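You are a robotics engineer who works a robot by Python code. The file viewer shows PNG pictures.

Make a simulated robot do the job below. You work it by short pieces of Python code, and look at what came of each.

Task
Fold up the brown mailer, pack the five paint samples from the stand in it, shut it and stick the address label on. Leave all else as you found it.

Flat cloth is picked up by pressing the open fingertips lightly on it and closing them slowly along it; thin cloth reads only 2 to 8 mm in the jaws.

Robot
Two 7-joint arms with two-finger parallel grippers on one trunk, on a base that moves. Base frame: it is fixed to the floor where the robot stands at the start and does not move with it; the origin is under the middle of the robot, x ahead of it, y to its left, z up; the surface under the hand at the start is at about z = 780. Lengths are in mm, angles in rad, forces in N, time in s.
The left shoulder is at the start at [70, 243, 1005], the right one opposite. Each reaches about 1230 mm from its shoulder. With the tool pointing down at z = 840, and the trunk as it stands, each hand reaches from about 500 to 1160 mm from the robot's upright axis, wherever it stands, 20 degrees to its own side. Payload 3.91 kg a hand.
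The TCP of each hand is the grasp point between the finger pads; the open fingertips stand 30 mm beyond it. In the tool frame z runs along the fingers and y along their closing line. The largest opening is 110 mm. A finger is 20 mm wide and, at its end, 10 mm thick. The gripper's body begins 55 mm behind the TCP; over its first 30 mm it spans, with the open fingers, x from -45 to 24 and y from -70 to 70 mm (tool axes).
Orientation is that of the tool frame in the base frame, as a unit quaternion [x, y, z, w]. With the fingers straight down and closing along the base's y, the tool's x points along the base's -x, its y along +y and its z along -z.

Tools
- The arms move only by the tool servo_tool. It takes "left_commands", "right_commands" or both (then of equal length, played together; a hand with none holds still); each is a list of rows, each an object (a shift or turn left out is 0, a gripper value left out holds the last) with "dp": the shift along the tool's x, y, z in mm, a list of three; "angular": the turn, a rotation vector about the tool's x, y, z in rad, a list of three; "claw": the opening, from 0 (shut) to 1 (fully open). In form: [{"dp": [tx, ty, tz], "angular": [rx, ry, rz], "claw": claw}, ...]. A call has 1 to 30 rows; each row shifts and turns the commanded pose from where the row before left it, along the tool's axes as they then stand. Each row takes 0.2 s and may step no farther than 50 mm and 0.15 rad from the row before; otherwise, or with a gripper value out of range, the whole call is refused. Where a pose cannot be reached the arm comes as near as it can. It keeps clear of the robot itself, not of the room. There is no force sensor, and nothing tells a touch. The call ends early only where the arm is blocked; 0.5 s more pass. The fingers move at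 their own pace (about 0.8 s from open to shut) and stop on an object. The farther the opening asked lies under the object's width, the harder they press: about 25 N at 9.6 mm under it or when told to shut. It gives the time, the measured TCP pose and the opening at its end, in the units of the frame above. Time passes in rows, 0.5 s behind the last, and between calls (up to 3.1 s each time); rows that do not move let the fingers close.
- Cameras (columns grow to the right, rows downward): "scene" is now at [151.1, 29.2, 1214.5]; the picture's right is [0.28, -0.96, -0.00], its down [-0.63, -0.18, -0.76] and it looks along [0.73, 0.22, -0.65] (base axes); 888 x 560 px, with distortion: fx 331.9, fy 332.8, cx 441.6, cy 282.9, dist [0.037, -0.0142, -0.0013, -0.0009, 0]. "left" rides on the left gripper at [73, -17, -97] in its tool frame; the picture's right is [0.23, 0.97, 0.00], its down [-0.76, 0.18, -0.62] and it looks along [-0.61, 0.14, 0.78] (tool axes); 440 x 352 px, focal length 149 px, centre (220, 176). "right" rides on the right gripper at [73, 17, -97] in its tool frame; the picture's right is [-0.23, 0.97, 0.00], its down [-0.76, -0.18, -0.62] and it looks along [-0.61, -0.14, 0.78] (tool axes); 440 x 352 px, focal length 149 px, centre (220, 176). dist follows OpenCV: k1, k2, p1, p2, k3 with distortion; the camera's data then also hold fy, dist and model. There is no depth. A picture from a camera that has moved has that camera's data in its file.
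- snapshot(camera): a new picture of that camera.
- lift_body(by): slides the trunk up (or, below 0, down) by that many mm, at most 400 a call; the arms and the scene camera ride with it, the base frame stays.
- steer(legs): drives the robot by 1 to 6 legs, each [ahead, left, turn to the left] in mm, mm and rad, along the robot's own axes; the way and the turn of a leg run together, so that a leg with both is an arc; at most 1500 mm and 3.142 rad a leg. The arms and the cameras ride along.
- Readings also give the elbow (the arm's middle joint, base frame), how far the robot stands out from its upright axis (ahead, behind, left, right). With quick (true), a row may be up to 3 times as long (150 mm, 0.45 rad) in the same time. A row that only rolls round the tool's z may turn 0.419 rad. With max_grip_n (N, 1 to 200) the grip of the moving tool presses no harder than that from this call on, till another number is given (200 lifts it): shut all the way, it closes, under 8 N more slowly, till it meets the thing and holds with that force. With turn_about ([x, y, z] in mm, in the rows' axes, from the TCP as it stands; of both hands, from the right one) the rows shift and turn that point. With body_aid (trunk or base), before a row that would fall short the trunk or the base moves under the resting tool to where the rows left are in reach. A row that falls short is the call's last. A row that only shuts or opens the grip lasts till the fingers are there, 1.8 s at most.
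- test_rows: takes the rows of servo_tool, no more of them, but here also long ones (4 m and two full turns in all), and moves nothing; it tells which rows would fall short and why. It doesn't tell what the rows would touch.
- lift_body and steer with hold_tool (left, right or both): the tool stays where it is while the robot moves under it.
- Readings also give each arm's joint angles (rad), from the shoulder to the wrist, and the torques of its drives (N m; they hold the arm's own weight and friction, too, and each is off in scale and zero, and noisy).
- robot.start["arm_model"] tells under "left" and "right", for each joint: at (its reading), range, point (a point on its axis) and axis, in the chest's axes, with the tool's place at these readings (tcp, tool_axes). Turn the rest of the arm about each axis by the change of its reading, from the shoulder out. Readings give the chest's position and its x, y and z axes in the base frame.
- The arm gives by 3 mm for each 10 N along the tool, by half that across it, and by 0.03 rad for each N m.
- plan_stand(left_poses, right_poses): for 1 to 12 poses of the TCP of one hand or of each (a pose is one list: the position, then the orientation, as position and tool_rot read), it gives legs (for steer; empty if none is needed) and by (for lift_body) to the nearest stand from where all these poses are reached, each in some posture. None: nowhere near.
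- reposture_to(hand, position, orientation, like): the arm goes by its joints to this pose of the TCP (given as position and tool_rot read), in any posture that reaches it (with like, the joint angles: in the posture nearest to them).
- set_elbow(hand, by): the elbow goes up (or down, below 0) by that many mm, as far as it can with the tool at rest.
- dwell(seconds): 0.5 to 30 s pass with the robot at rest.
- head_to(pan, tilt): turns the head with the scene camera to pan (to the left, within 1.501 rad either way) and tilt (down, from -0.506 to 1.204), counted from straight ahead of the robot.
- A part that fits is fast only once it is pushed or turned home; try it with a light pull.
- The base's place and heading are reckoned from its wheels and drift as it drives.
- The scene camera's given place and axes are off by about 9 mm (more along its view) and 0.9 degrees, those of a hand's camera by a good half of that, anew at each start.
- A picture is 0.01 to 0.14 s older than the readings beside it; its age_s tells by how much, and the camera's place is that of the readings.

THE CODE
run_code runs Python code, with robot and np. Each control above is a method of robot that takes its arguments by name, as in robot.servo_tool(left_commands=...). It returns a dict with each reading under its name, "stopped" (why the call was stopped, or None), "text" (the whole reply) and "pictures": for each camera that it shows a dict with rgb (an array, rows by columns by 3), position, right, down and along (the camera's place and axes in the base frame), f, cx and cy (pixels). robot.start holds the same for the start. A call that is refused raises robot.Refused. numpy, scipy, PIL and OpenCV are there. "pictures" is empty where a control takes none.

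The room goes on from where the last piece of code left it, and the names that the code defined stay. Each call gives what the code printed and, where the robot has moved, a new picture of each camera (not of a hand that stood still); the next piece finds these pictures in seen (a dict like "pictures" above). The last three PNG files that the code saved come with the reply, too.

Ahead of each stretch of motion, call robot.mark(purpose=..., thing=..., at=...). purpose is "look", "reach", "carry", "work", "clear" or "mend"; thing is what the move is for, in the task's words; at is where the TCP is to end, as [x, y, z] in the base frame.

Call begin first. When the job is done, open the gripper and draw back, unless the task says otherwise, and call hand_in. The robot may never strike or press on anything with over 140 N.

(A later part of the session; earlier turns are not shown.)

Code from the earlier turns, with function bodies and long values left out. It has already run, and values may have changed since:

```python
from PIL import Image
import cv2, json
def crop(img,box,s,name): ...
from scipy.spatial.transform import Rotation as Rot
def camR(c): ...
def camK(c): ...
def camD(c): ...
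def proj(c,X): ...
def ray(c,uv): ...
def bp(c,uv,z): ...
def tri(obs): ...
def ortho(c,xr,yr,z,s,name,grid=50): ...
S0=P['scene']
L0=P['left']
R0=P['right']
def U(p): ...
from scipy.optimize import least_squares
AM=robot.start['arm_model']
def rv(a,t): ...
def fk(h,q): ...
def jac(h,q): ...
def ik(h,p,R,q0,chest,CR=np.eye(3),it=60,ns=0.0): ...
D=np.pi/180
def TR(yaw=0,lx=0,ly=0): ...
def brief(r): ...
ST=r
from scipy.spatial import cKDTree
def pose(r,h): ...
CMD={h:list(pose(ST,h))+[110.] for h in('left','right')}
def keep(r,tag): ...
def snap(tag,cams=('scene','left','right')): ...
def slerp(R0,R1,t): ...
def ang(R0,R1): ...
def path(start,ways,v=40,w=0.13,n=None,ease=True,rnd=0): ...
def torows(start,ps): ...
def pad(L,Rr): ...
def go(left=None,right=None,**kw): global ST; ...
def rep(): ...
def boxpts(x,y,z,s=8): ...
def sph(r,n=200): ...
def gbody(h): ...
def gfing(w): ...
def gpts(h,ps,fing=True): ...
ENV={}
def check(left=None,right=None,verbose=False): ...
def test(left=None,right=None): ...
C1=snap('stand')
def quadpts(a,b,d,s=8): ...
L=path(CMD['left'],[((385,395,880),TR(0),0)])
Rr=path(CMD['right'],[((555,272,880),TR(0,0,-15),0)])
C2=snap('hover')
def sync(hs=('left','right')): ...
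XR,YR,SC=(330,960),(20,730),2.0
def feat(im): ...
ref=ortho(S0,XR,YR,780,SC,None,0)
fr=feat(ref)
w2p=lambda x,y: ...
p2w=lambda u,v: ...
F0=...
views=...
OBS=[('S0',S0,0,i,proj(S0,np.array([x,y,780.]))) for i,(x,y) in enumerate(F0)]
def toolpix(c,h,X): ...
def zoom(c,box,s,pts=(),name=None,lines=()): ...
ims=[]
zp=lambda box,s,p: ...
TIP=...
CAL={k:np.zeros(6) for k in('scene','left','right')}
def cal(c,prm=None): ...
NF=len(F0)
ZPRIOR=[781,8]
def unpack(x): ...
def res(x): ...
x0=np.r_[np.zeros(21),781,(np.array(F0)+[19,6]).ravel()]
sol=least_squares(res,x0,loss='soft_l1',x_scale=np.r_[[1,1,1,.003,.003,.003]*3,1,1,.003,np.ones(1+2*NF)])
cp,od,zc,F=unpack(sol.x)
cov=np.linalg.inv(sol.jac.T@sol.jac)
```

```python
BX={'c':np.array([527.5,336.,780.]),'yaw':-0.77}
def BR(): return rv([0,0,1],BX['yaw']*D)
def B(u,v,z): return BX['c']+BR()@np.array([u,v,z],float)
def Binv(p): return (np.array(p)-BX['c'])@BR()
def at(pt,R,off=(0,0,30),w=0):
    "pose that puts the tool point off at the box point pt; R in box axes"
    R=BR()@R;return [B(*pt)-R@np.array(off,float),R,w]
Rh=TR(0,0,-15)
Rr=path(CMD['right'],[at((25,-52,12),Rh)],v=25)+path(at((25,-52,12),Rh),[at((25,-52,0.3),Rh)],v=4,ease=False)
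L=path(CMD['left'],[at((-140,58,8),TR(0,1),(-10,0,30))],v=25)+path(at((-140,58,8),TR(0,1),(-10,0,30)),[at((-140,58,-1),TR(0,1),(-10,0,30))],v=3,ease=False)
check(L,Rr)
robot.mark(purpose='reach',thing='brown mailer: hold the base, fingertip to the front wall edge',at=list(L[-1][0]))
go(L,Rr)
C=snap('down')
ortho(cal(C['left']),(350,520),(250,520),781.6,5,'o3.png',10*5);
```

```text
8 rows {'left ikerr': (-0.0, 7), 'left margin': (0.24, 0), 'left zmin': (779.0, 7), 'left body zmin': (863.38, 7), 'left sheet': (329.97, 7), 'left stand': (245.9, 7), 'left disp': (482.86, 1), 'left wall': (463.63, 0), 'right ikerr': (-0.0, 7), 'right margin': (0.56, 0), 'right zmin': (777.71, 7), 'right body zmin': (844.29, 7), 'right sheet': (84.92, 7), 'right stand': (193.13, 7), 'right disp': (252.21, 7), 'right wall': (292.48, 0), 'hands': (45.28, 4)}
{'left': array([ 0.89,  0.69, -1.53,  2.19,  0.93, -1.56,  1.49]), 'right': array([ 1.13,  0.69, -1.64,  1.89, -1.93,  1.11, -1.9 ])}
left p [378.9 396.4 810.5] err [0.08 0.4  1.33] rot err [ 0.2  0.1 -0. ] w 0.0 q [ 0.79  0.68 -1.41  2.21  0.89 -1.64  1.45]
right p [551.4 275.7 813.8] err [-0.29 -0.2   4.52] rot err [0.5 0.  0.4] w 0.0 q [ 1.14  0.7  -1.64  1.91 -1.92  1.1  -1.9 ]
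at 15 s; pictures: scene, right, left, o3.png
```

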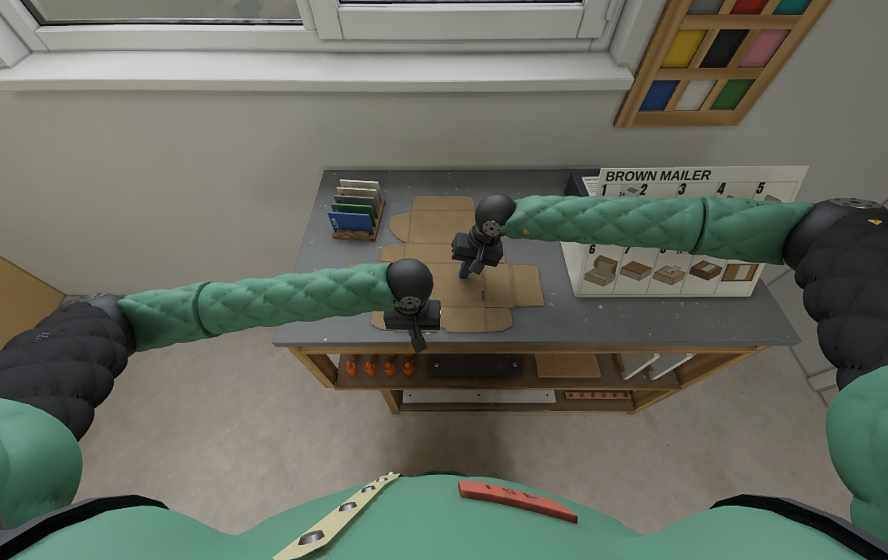

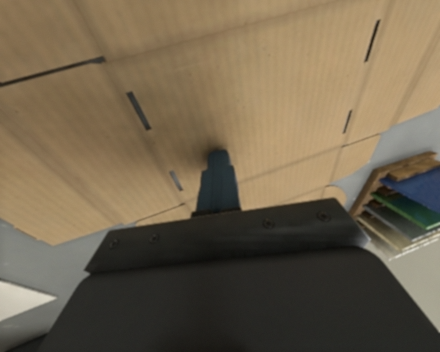

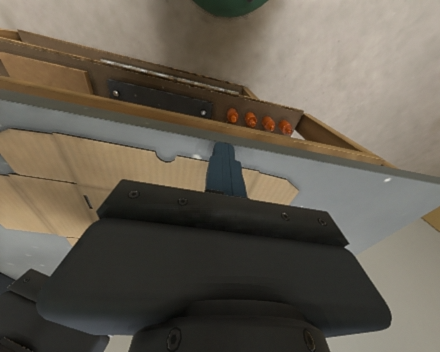

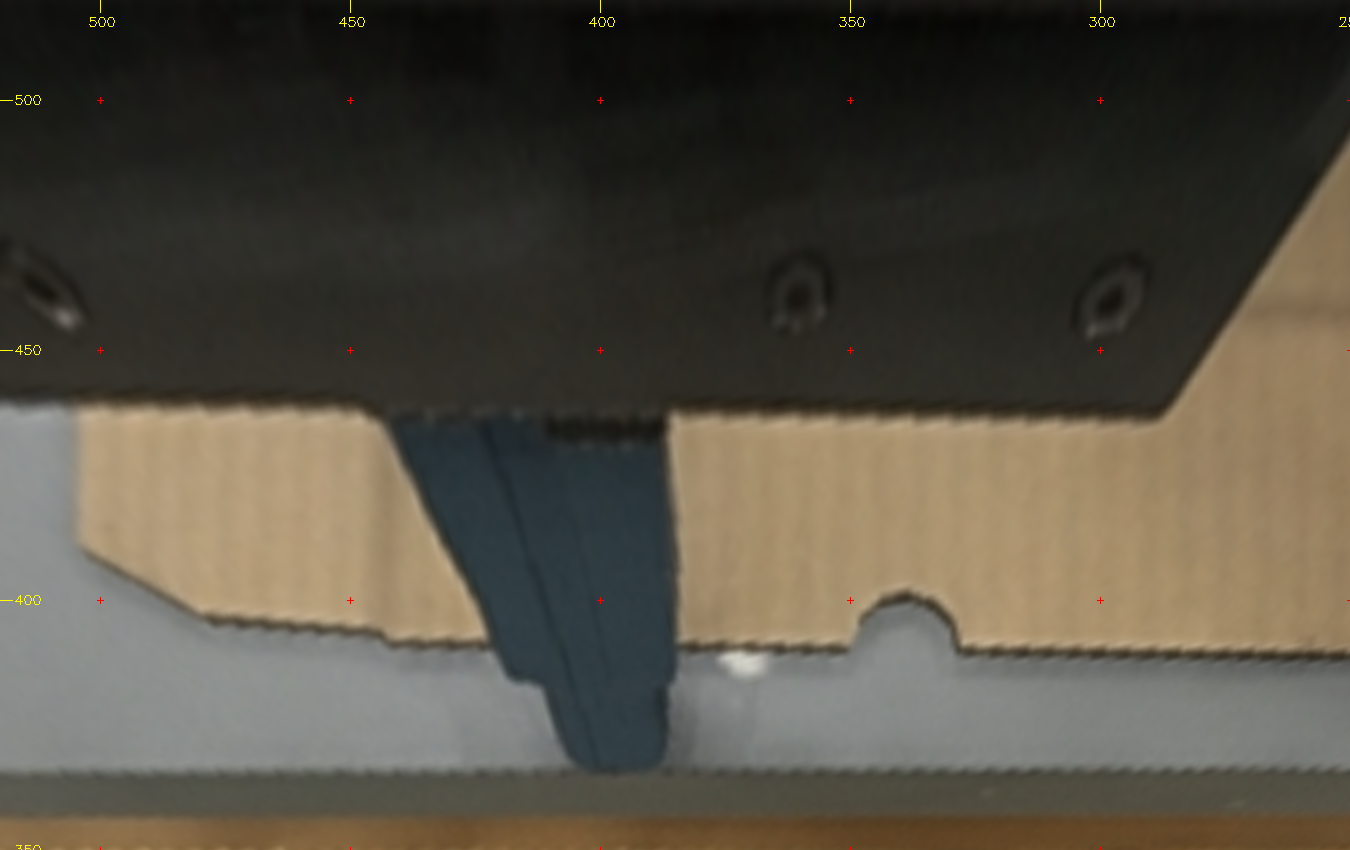

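```python
BX['c'][2]=780.2
def frontarc(th,r,lean,v=58,dz=0): return at((-66.7-r*np.cos(th*D),v,r*np.sin(th*D)+dz),TR(0,lean),(-10,0,30))
L=[frontarc(0,71,1,dz=-.6),frontarc(0,68.5,1,dz=-.6),frontarc(0,66.6,1,dz=-.6),frontarc(0,66.3,1,dz=-.4)]+[frontarc(t,r,l) for t,r,l in[(2,66.3,1),(6,66.2,0),(11,66,-1),(17,65.8,-3),(24,65.5,-6),(31,65,-9)]]
robot.mark(purpose='work',thing='brown mailer: raise the front wall',at=list(L[-1][0]))
go(L)
C=snap('front30')
```

```text
left p [391.4 396.3 840.7] err [ 0.09  0.46 -1.04] rot err [-0.4  0.3 -0.2] w 0.0 q [ 0.82  0.69 -1.43  2.28  0.75 -1.65  1.49]
right p [551.9 275.6 813.8] err [ 0.21 -0.3   4.52] rot err [0.5 0.1 0.3] w 0.0 q [ 1.14  0.7  -1.64  1.91 -1.92  1.1  -1.9 ]
at 17 s; pictures: scene, left
```

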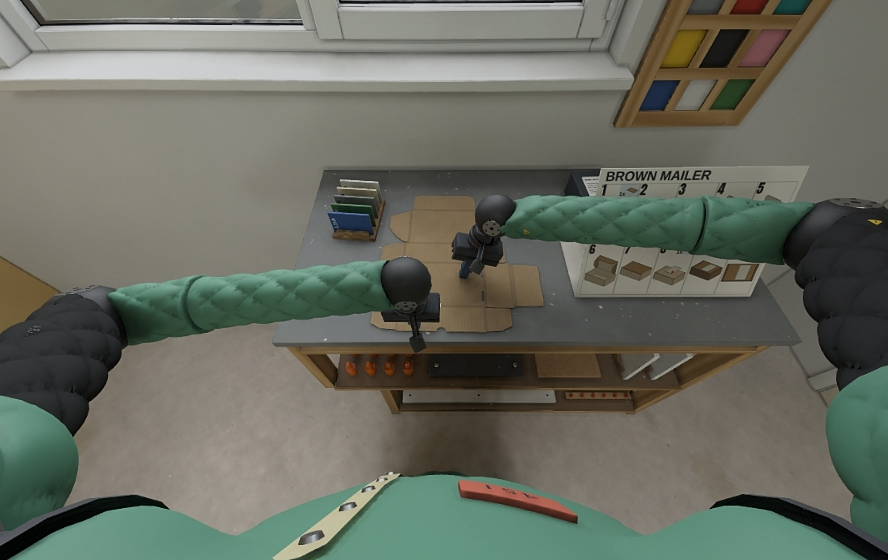

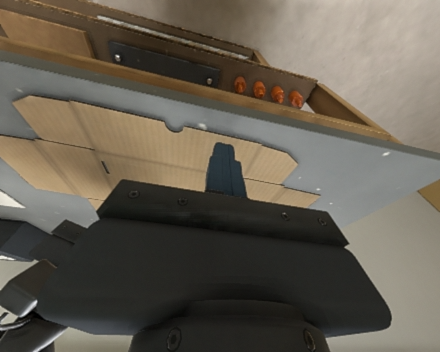

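```python
ortho(cal(C['left']),(350,560),(150,550),781.9,4,'o3.png',50);
ortho(cal(C['scene']),(350,880),(60,660),781.9,2.4,'o1.png',50);
ortho(cal(C['right']),(400,700),(100,600),781.9,3,'o2.png',50);
```

```text
at 17 s; pictures: o3.png, o1.png, o2.png
```

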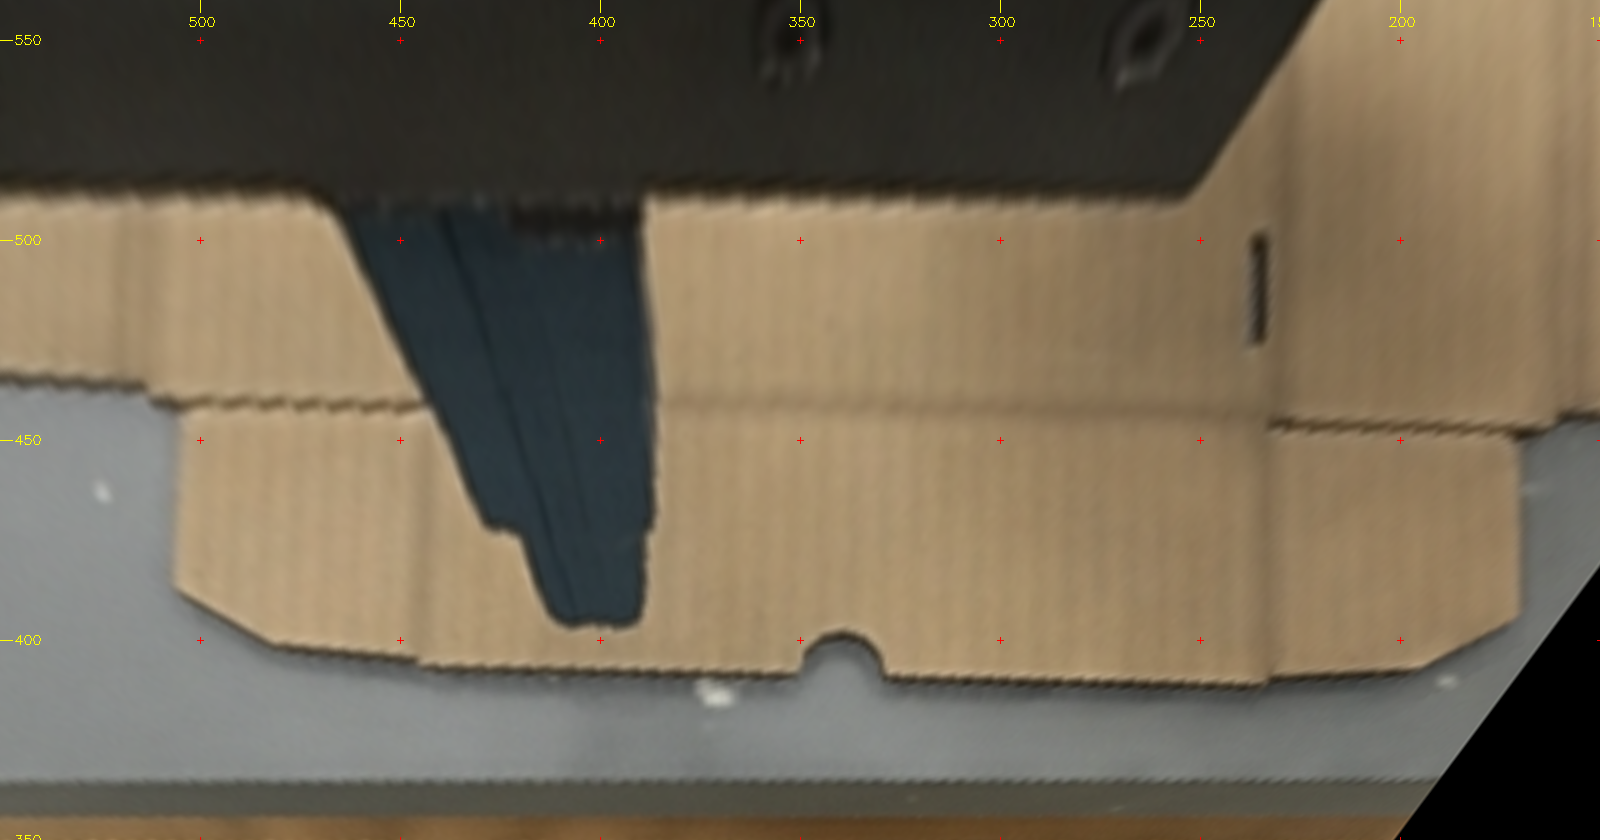

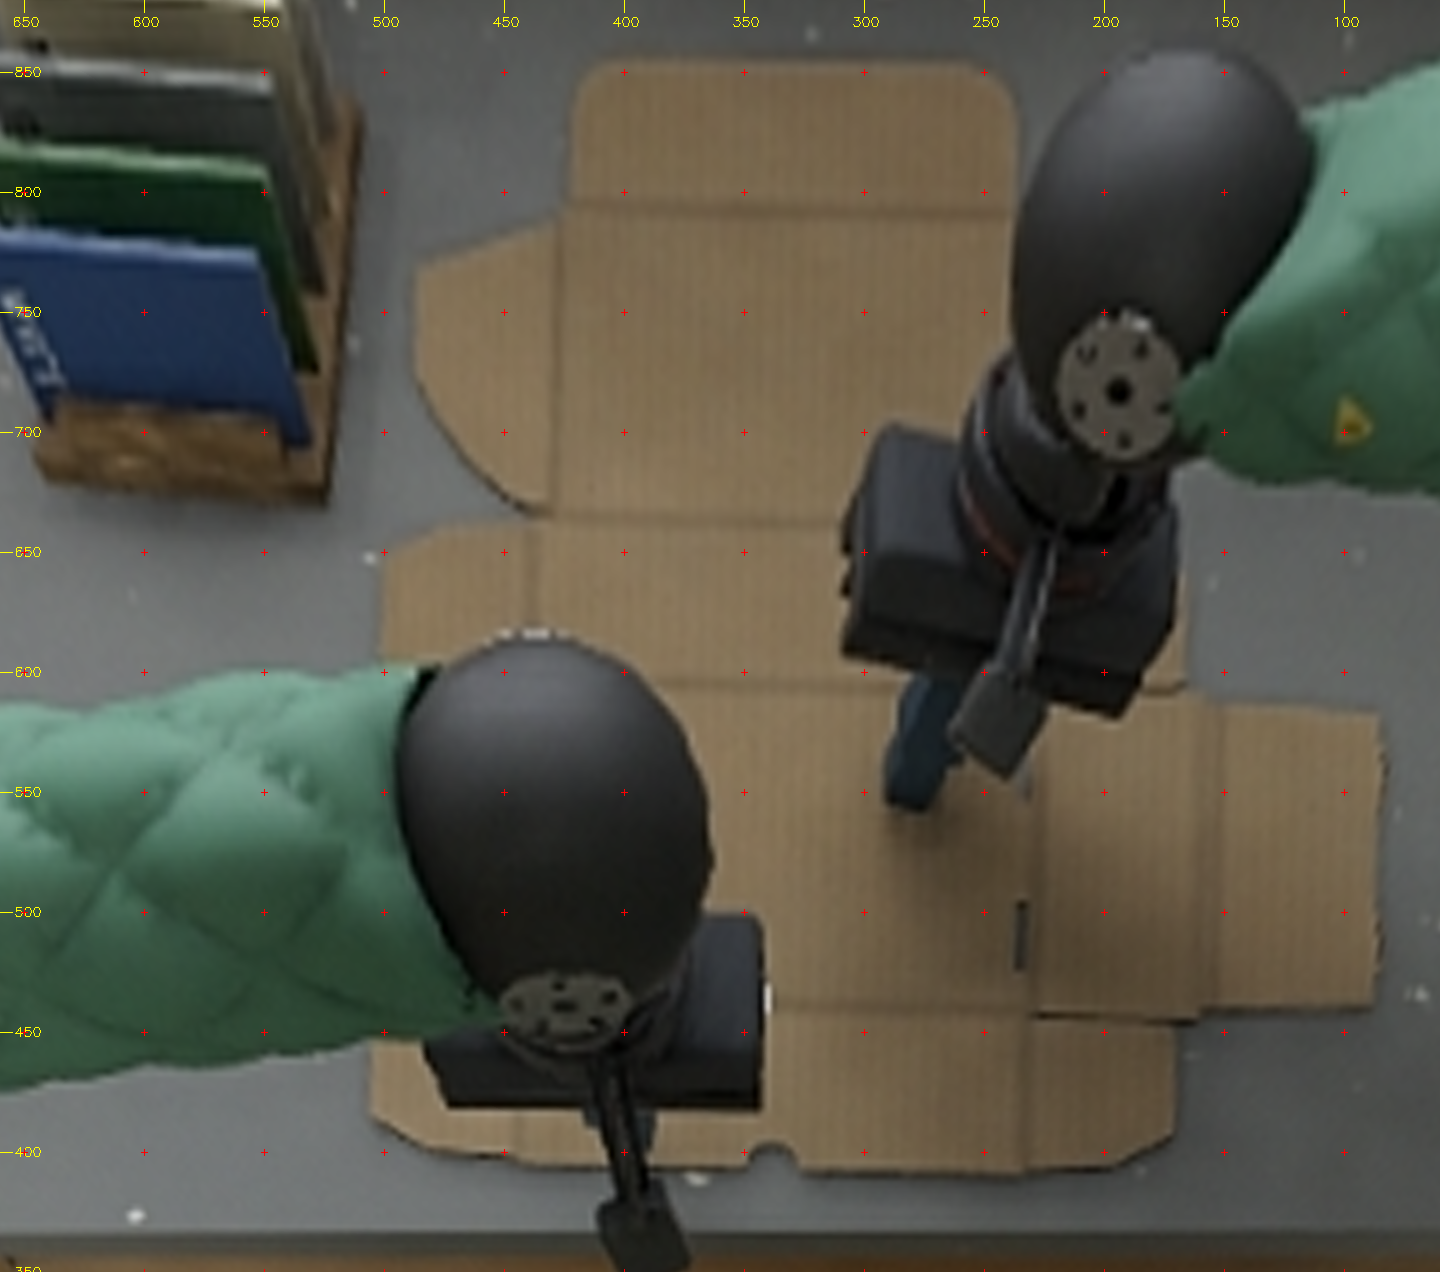

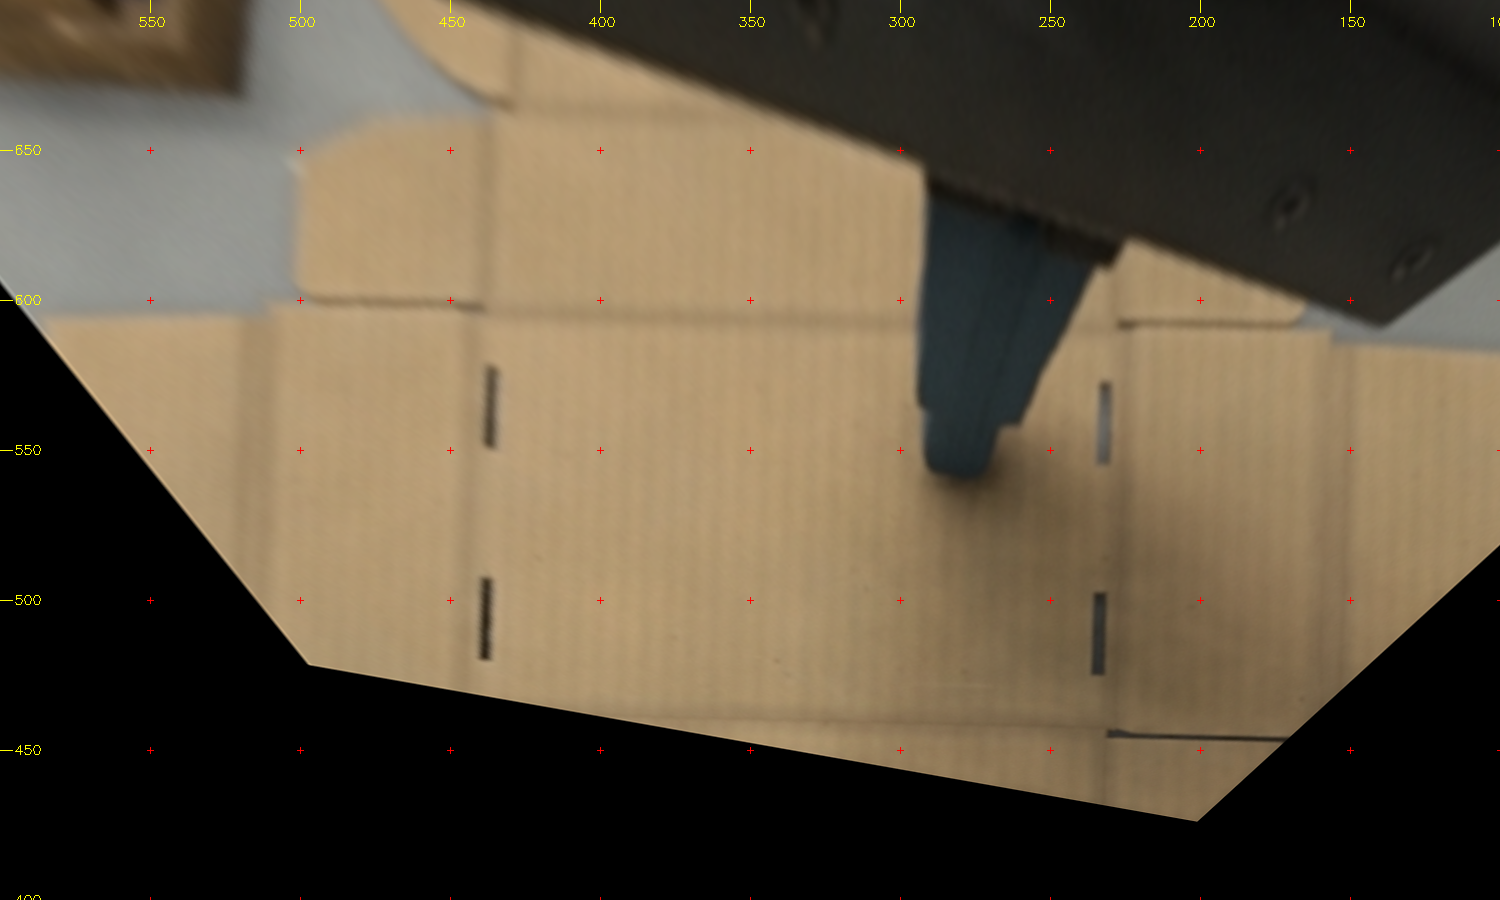

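```python
BX['yaw']=-1.2;BX['c'][:2]=[527.9,336.2]
Rh=TR(0,10,0)
hold=at((25,-5,1.8-6.5),Rh,(-10,0,30),110)
up=[CMD['right'][0]+[0,0,12],CMD['right'][1],10.]
Rr=path(CMD['right'],[up,at((25,-5,10),Rh,(-10,0,30),110)],v=14,w=0.08,ease=False,rnd=5)
Rr+=path(Rr[-1],[hold],v=5,ease=False)
a=at((-141,32,12),TR(0,1),(-10,0,30));b=at((-141,32,-1),TR(0,1),(-10,0,30))
L=path(CMD['left'],[a],n=7);L+=path(a,[b],n=4,ease=False)
L+=[frontarc(0,r_,1,32,-1) for r_ in(71,68.5,66,64,64)]
check(L,Rr)
robot.mark(purpose='mend',thing='brown mailer: firmer hold, fingertip against the front wall edge',at=list(L[-1][0]))
go(L,Rr)
C=snap('push2')
ortho(cal(C['left']),(350,520),(200,520),781.9,5,'o3.png',50);
```

```text
16 rows {'left ikerr': (-0.0, 15), 'left margin': (0.26, 0), 'left zmin': (779.2, 10), 'left body zmin': (863.58, 15), 'left sheet': (303.67, 14), 'left stand': (241.77, 14), 'left disp': (458.38, 15), 'left wall': (459.87, 14), 'right ikerr': (-0.0, 15), 'right margin': (0.62, 0), 'right zmin': (775.5, 7), 'right body zmin': (853.13, 7), 'right sheet': (89.94, 0), 'right stand': (124.46, 15), 'right disp': (256.93, 0), 'right wall': (271.94, 4), 'hands': (32.11, 15)}
{'left': array([ 1.  ,  0.63, -1.63,  2.15,  0.98, -1.5 ,  1.54]), 'right': array([ 1.24,  0.49, -1.75,  1.75, -1.76,  1.34, -1.83])}
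left p [384.8 370.6 810. ] err [-3.63 -0.53  0.63] rot err [ 0.1  0.8 -0.2] w 0.0 q [ 0.8   0.62 -1.42  2.17  0.91 -1.65  1.45]
right p [548.1 331.6 814.5] err [-0.05  0.83  7.72] rot err [-0.1 -0.1  0.1] w 109.7 q [ 1.22  0.5  -1.71  1.78 -1.78  1.38 -1.81]
at 20 s; pictures: scene, right, left, o3.png
```

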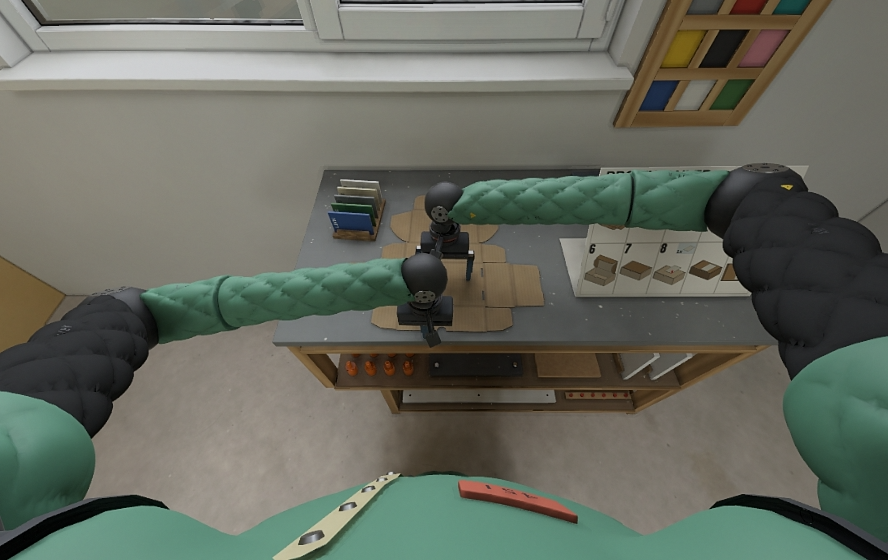

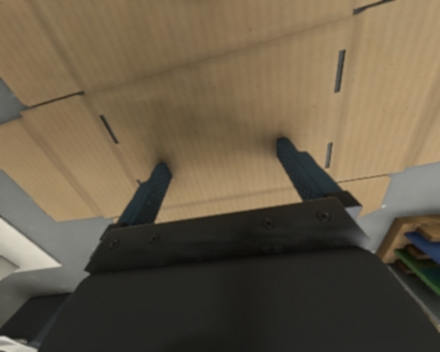

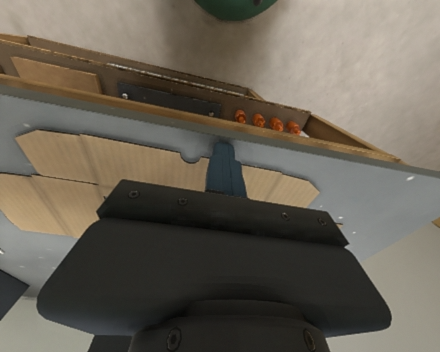

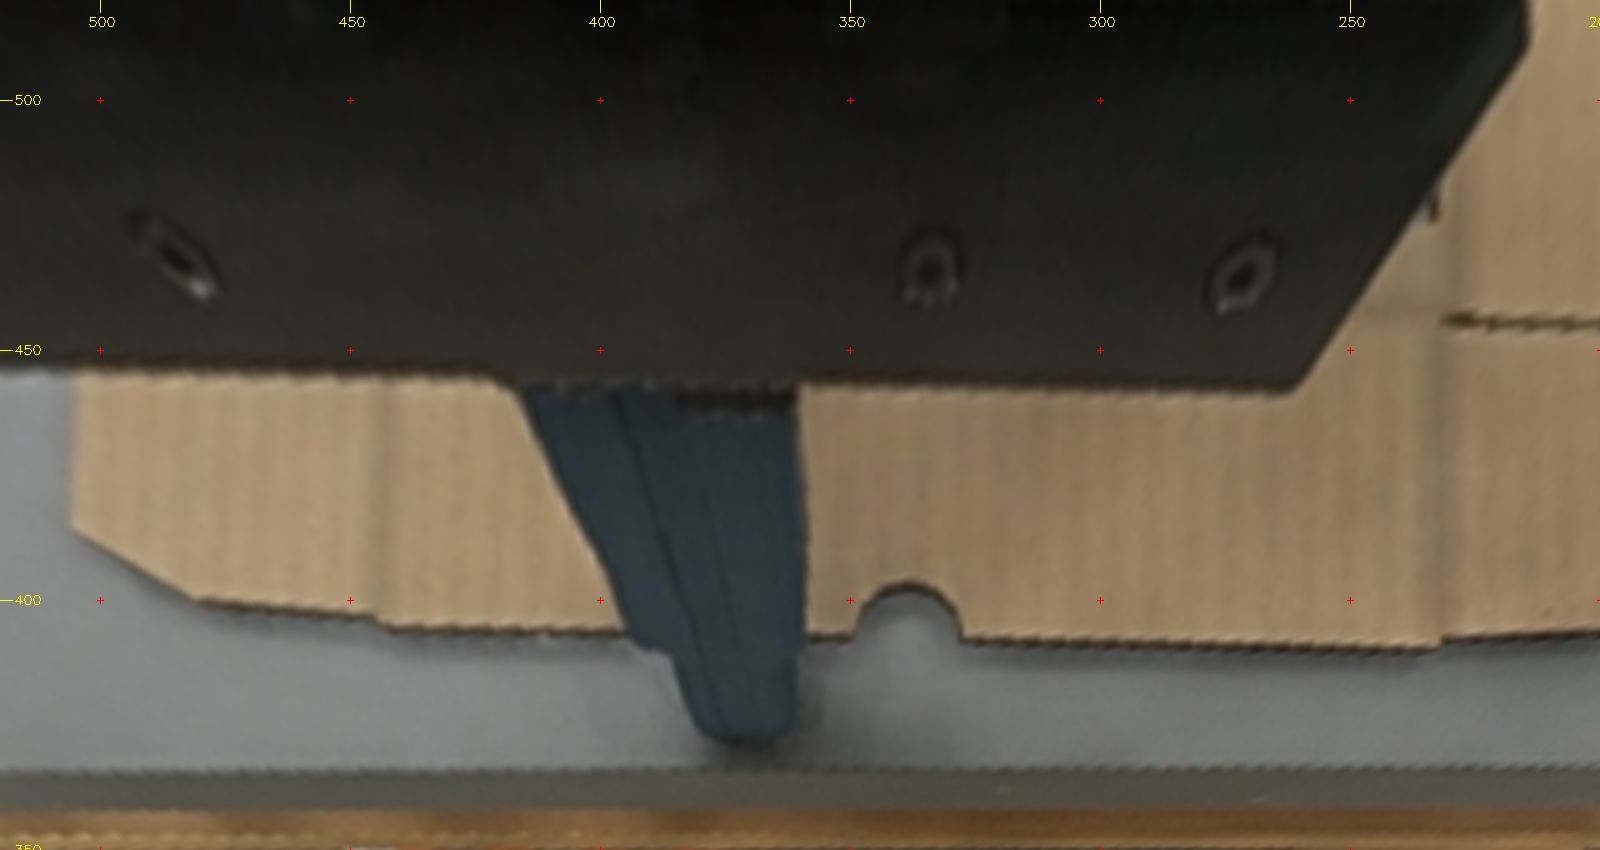

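```python
L=[frontarc(t,r,l,32) for t,r,l in[(0.5,64,1),(2.5,64,1),(6,64,1),(11,64,0),(17,64,-2),(24,63.8,-5),(31,63.5,-9)]]
robot.mark(purpose='work',thing='brown mailer: raise the front wall',at=list(L[-1][0]))
go(L)
C=snap('front30b')
```

```text
left p [393.4 370.5 841.5] err [ 0.5  -0.53  0.53] rot err [-0.1  0.2 -0.1] w 0.0 q [ 0.83  0.63 -1.44  2.25  0.75 -1.68  1.5 ]
right p [549.3 331.6 814.1] err [1.15 0.83 7.32] rot err [-0.  -0.2 -0.2] w 109.8 q [ 1.22  0.5  -1.71  1.78 -1.78  1.38 -1.81]
at 22 s; pictures: scene, left
```

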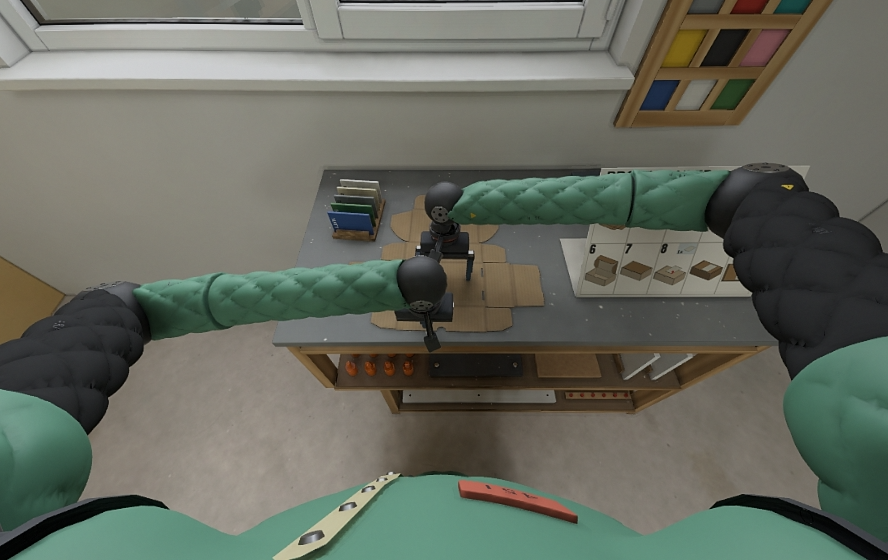

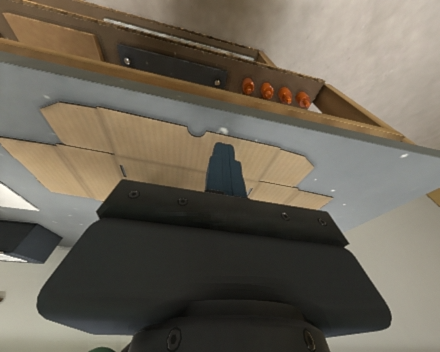

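```python
ortho(cal(C['left']),(350,560),(150,550),781.9,4,'o3.png',50);
ortho(cal(C['scene']),(350,620),(60,660),781.9,2.6,'o1.png',50);
zoom(C['left'],(0,70,400,230),4,name='z.png');
```

```text
at 22 s; pictures: o3.png, o1.png, z.png
```

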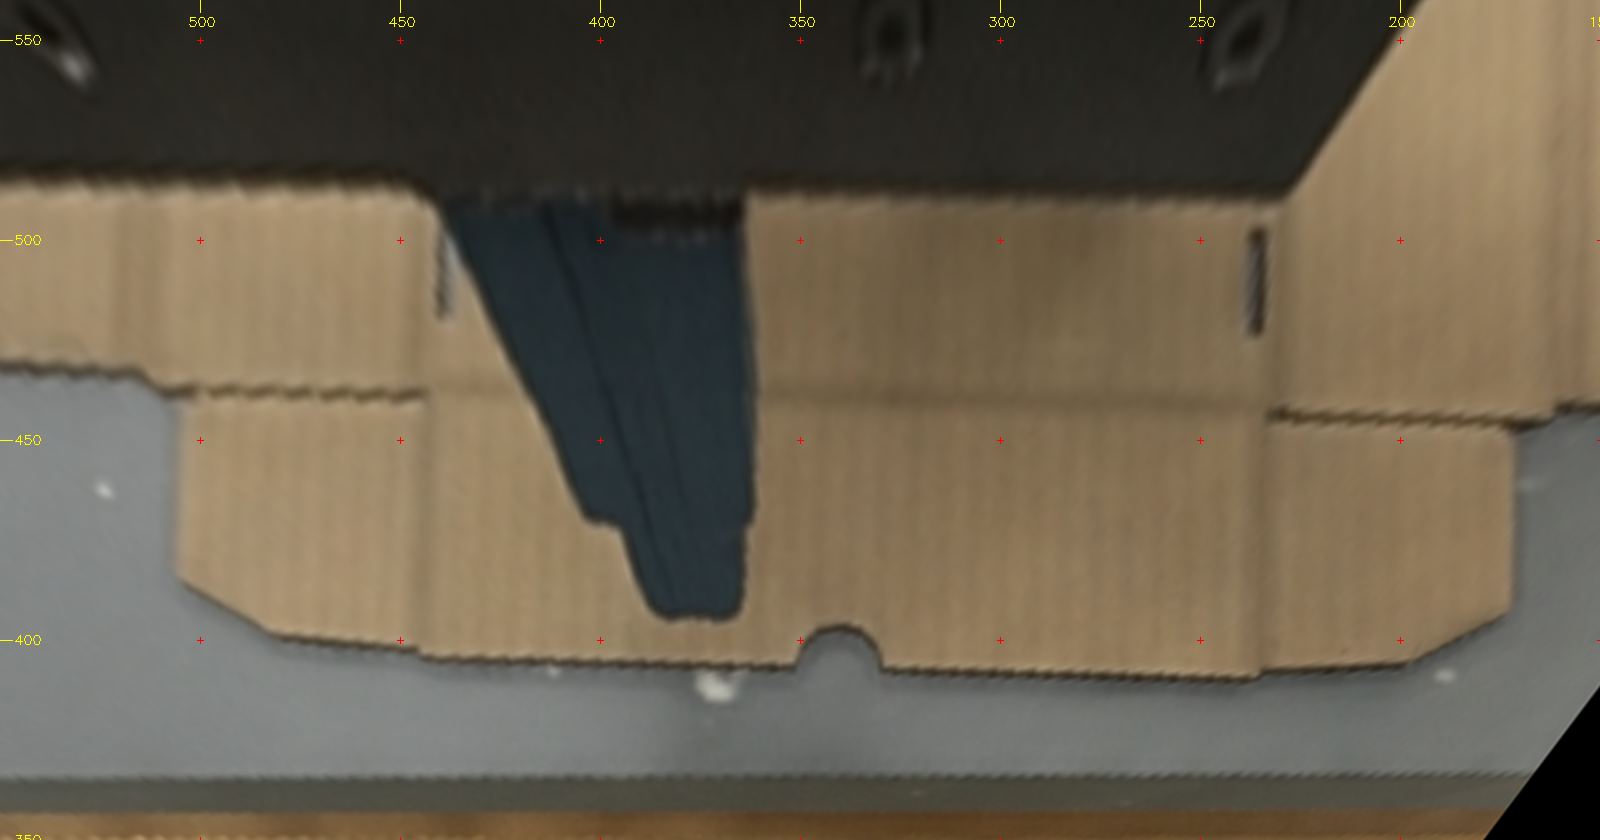

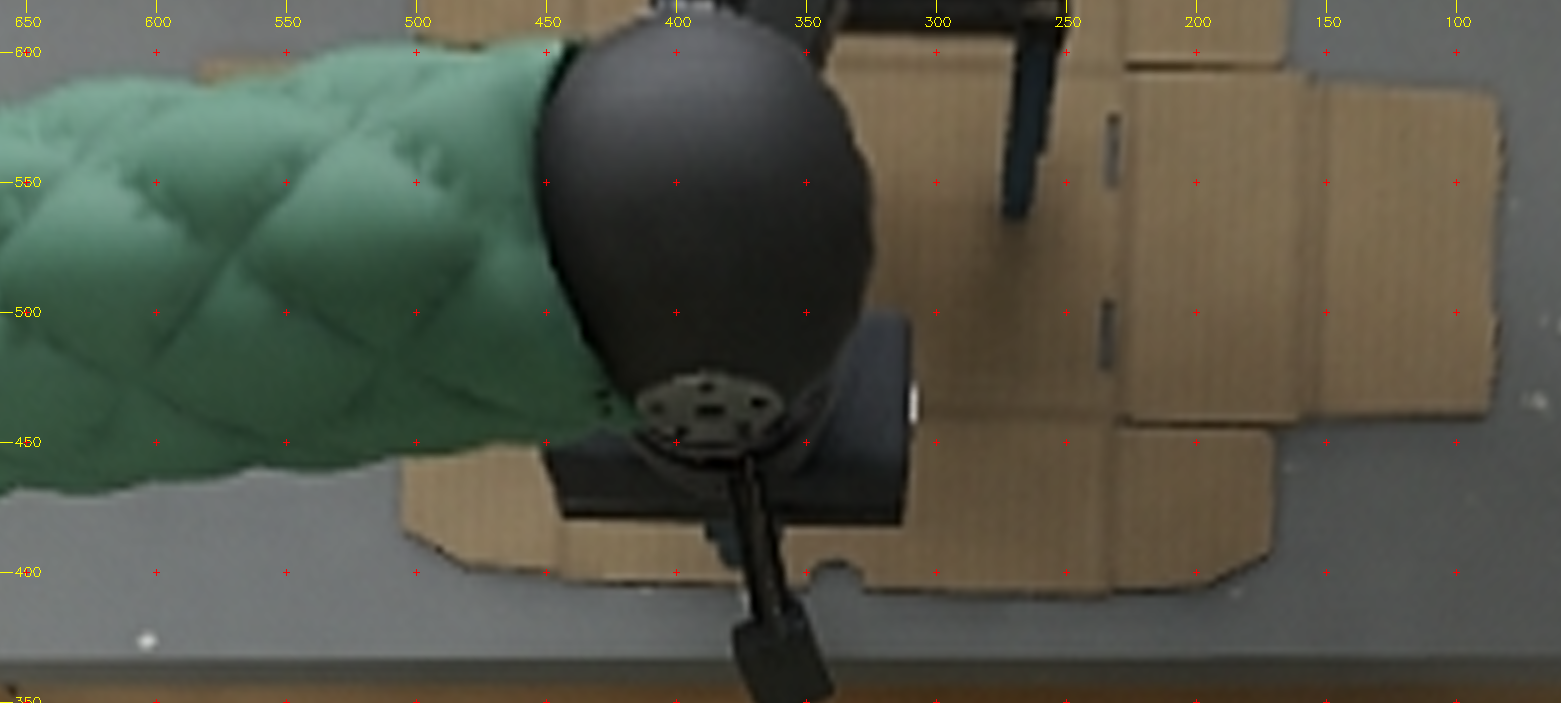

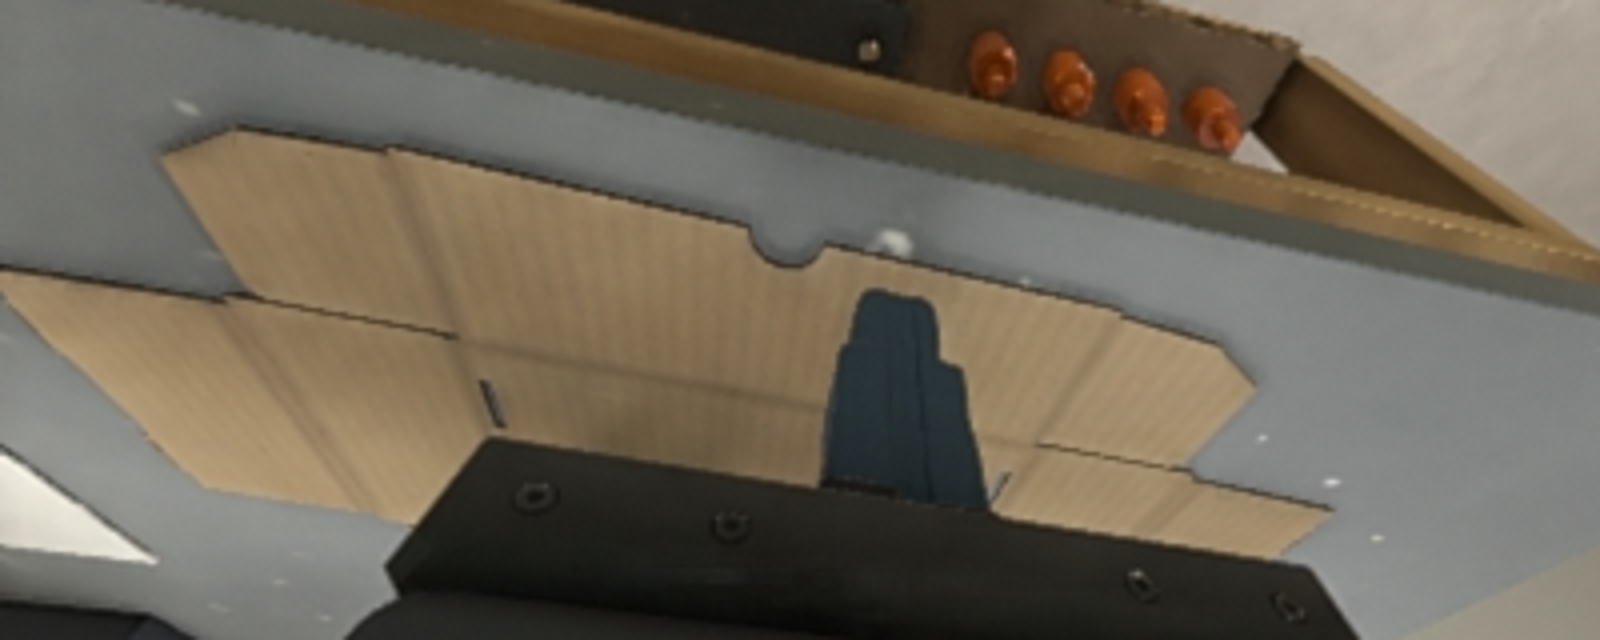

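```python
BX['c'][:2]=[529.2,336.2]
sav=BX['c'].copy();BX['c'][0]=402
def AX(a,camdir):
    "tool whose wrist lies along a from the tip, camera side toward camdir"
    z=-np.array(a,float);z/=np.linalg.norm(z);x=np.array(camdir,float);x-=z*(x@z);x/=np.linalg.norm(x);return np.array([x,np.cross(z,x),z]).T
def sphd(az,el): return np.array([np.cos(el*D)*np.cos(az*D),np.cos(el*D)*np.sin(az*D),np.sin(el*D)])
tests={'left':[at((120,95,20),AX(sphd(80,22),(0,0,1))),at((70,80,45),AX(sphd(55,30),(0,0,1))),at((35,70,35),AX(sphd(40,35),(0,0,1))),at((-120,40,-15),TR(0,-40)),at((-40,40,40),TR(0,-50)),at((-55,165,-15),TR(0,-35)),at((0,120,50),TR(0,0,40)),at((0,100,20),TR(0))],
'right':[at((-55,0,-8),TR(0,-20)),at((-25,0,0),TR(0,-35)),at((0,0,0),TR(0,0)),at((-55,-165,-15),TR(0,-35)),at((0,-120,50),TR(0,0,-40)),at((0,-100,20),TR(0))]}
for bx in (-225,-300,-370):
  for dz in (0,-100,-200):
    ch=np.array([11+bx,338,1305+dz]);s=''
    for h in tests:
        s+=' | '
        for p,R,w in tests[h]:
            q,e,m,pts=ik(h,p,R,ST[h+'_joint angles'],ch,ns=0.3,it=120)
            rg=np.array(AM[h]['range']);j=np.argmin(np.minimum(q-rg[:,0],rg[:,1]-q))+1
            s+=('%.2f/%d '%(m,j) if e<1 else 'X%3d/%d '%(e,j))
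    print(bx,dz,s)
BX['c']=sav
print(bp(cal(C['scene']),[(275,343),(450,343),(799,342)],780.2))
```

```text
-225 0  | 0.68/6 0.53/6 0.48/6 0.26/4 0.29/4 0.29/4 0.55/4 0.55/4  | 0.41/5 0.15/5 0.64/4 X  7/5 0.52/4 0.54/4 
-225 -100  | 0.70/6 0.52/6 0.46/6 0.11/4 0.16/4 0.15/4 0.45/4 0.46/4  | 0.32/4 0.30/4 0.55/4 0.09/5 0.42/4 0.45/4 
-225 -200  | 0.71/6 0.51/6 0.43/6 0.00/4 0.06/4 0.05/4 0.38/4 0.41/4  | 0.24/4 0.21/4 0.49/4 0.04/4 0.36/4 0.40/4 
-300 0  | 0.61/6 0.45/6 0.40/6 0.36/4 0.41/4 0.41/4 0.72/4 0.61/6  | 0.48/5 0.20/5 0.72/6 0.03/5 0.60/7 0.71/4 
-300 -100  | 0.63/6 0.44/6 0.38/6 0.22/4 0.28/4 0.29/4 0.62/4 0.58/6  | 0.45/4 0.34/5 0.67/6 0.18/5 0.59/4 0.62/4 
-300 -200  | 0.64/6 0.43/6 0.35/6 0.12/4 0.20/4 0.19/4 0.56/4 0.55/6  | 0.38/4 0.35/4 0.62/6 0.18/4 0.53/4 0.57/4 
-370 0  | 0.54/6 0.36/6 0.31/6 0.47/4 0.53/4 0.55/4 0.85/6 0.62/6  | 0.55/5 0.26/5 0.74/6 0.12/5 0.51/7 0.73/6 
-370 -100  | 0.56/6 0.36/6 0.30/6 0.34/4 0.42/4 0.43/4 0.79/4 0.58/6  | 0.60/4 0.39/5 0.67/6 0.25/5 0.61/7 0.66/6 
-370 -200  | 0.56/6 0.35/6 0.27/6 0.25/4 0.34/4 0.34/4 0.73/4 0.55/6  | 0.53/4 0.50/4 0.62/6 0.33/4 0.69/7 0.59/6 
[[ 365.3   714.42  780.2 ]
 [ 363.58  317.63  780.2 ]
 [ 366.5  -463.62  780.2 ]]
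at 22 s; pictures: none, as the robot has not moved
```

```python
robot.mark(purpose='mend',thing='brown mailer: make room to work it at the table edge',at=list(CMD['right'][0]))
offR=CMD['right'][0]-pose(ST,'right')[0]
go(right=[[CMD['right'][0]+[0,0,4.5],CMD['right'][1],110.]])
ST=robot.steer(legs=[[-205,0,0]],hold_tool='both');brief(ST);rep()
C=snap('back')
ortho(cal(C['scene']),(330,900),(-50,750),781.9,1.9,'o1.png',50);
```

```text
left p [393.4 370.9 841.3] err [ 0.5  -0.13  0.33] rot err [-0.1  0.2 -0.1] w 0.0 q [ 0.83  0.63 -1.44  2.25  0.75 -1.68  1.5 ]
right p [549.4 331.6 814.2] err [1.25 0.83 2.92] rot err [-0.  -0.1 -0.2] w 109.8 q [ 1.22  0.5  -1.71  1.78 -1.78  1.38 -1.81]
stopped None
t 27.4
left_position [388.4, 374.4, 840.5]
left_tool_rot [0.009, 0.997, -0.002, 0.076]
left_width 0.0
right_position [544.1, 333.1, 814.7]
right_tool_rot [0.007, 0.996, 0.001, -0.088]
right_width 109.8
left_joint angles [0.958, 0.557, -1.347, 1.868, 0.895, -1.546, 1.222]
right_joint angles [1.26, 0.325, -1.642, 1.241, -1.662, 1.414, -2.197]
left_elbow [158.6, 835.1, 1037.8]
right_elbow [261.4, -39.9, 1145.6]
robot x, y, heading [-306.2, 339.4, 0.003]
chest position [-294.3, 338.6, 1304.4]
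left p [388.4 374.4 840.5] err [-4.5   3.37 -0.47] rot err [-0.1  0.3  0.2] w 0.0 q [ 0.96  0.56 -1.35  1.87  0.9  -1.55  1.22]
right p [544.1 333.1 814.7] err [-4.05  2.33  3.42] rot err [0.  0.1 0.4] w 109.8 q [ 1.26  0.33 -1.64  1.24 -1.66  1.41 -2.2 ]
at 27 s; pictures: scene, right, left, o1.png
```

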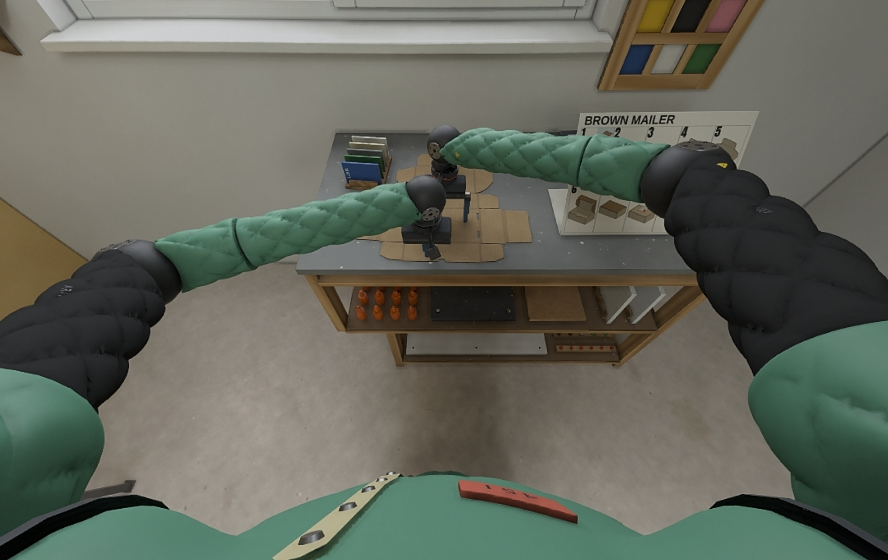

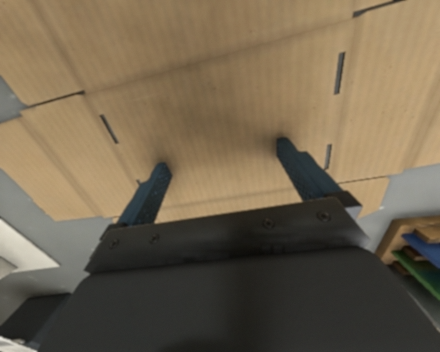

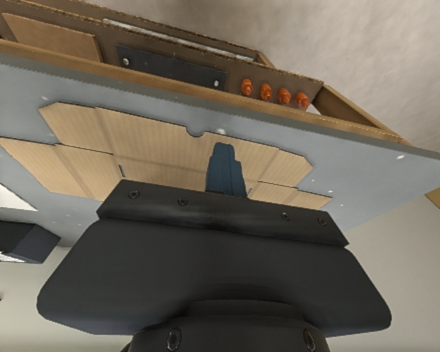

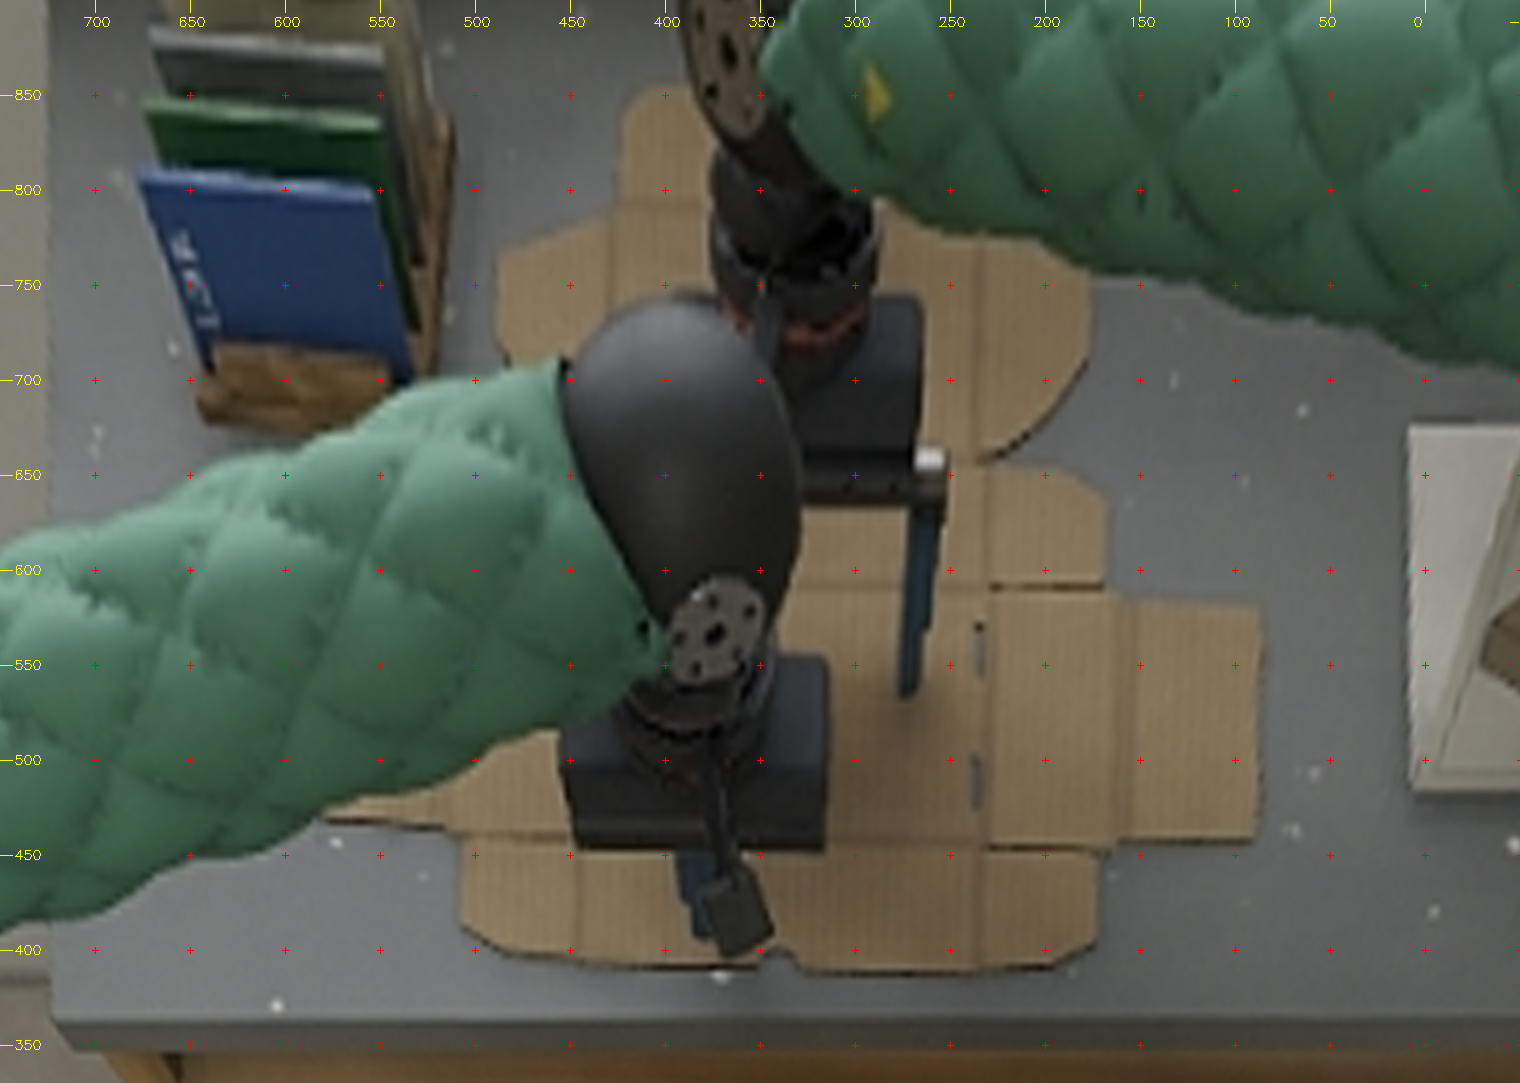

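```python
sync()
BX['c'][:2]=[399,339];BX['yaw']=0
r0=CMD['right'];p1=r0[0]+[0,0,-2];Rn=rv([0,0,1],1.1*D)@r0[1]
Rr=[[r0[0]+[0,0,-1],r0[1],110.]]+[[p1,r0[1],110.]]*3
Rr+=path(Rr[-1],[(p1+[-126,0,0],Rn,110.)],v=15)
RL=AX(sphd(82,27),(0,0,1))
L=path(CMD['left'],[((420,500,870),slerp(CMD['left'][1],RL,0.35),0),at((112,205,35),RL)],v=30,rnd=40)
check(L,Rr);test(L,Rr)
```

```text
17 rows {'left ikerr': (-0.0, 16), 'left margin': (0.48, 0), 'left zmin': (806.29, 16), 'left body zmin': (813.69, 16), 'left sheet': (324.87, 0), 'left stand': (71.85, 16), 'left disp': (472.43, 0), 'left wall': (336.36, 13), 'right ikerr': (-0.0, 16), 'right margin': (0.6, 0), 'right zmin': (781.36, 1), 'right body zmin': (858.9, 1), 'right sheet': (185.72, 1), 'right stand': (124.85, 3), 'right disp': (333.65, 1), 'right wall': (277.39, 0), 'hands': (8.07, 2)}
{'left': array([ 0.67,  0.65, -0.78,  1.28,  2.  , -1.34,  1.61]), 'right': array([ 1.27,  0.43, -1.74,  1.58, -1.69,  1.35, -1.98])}
every row is in reach
at 27 s; pictures: scene
```

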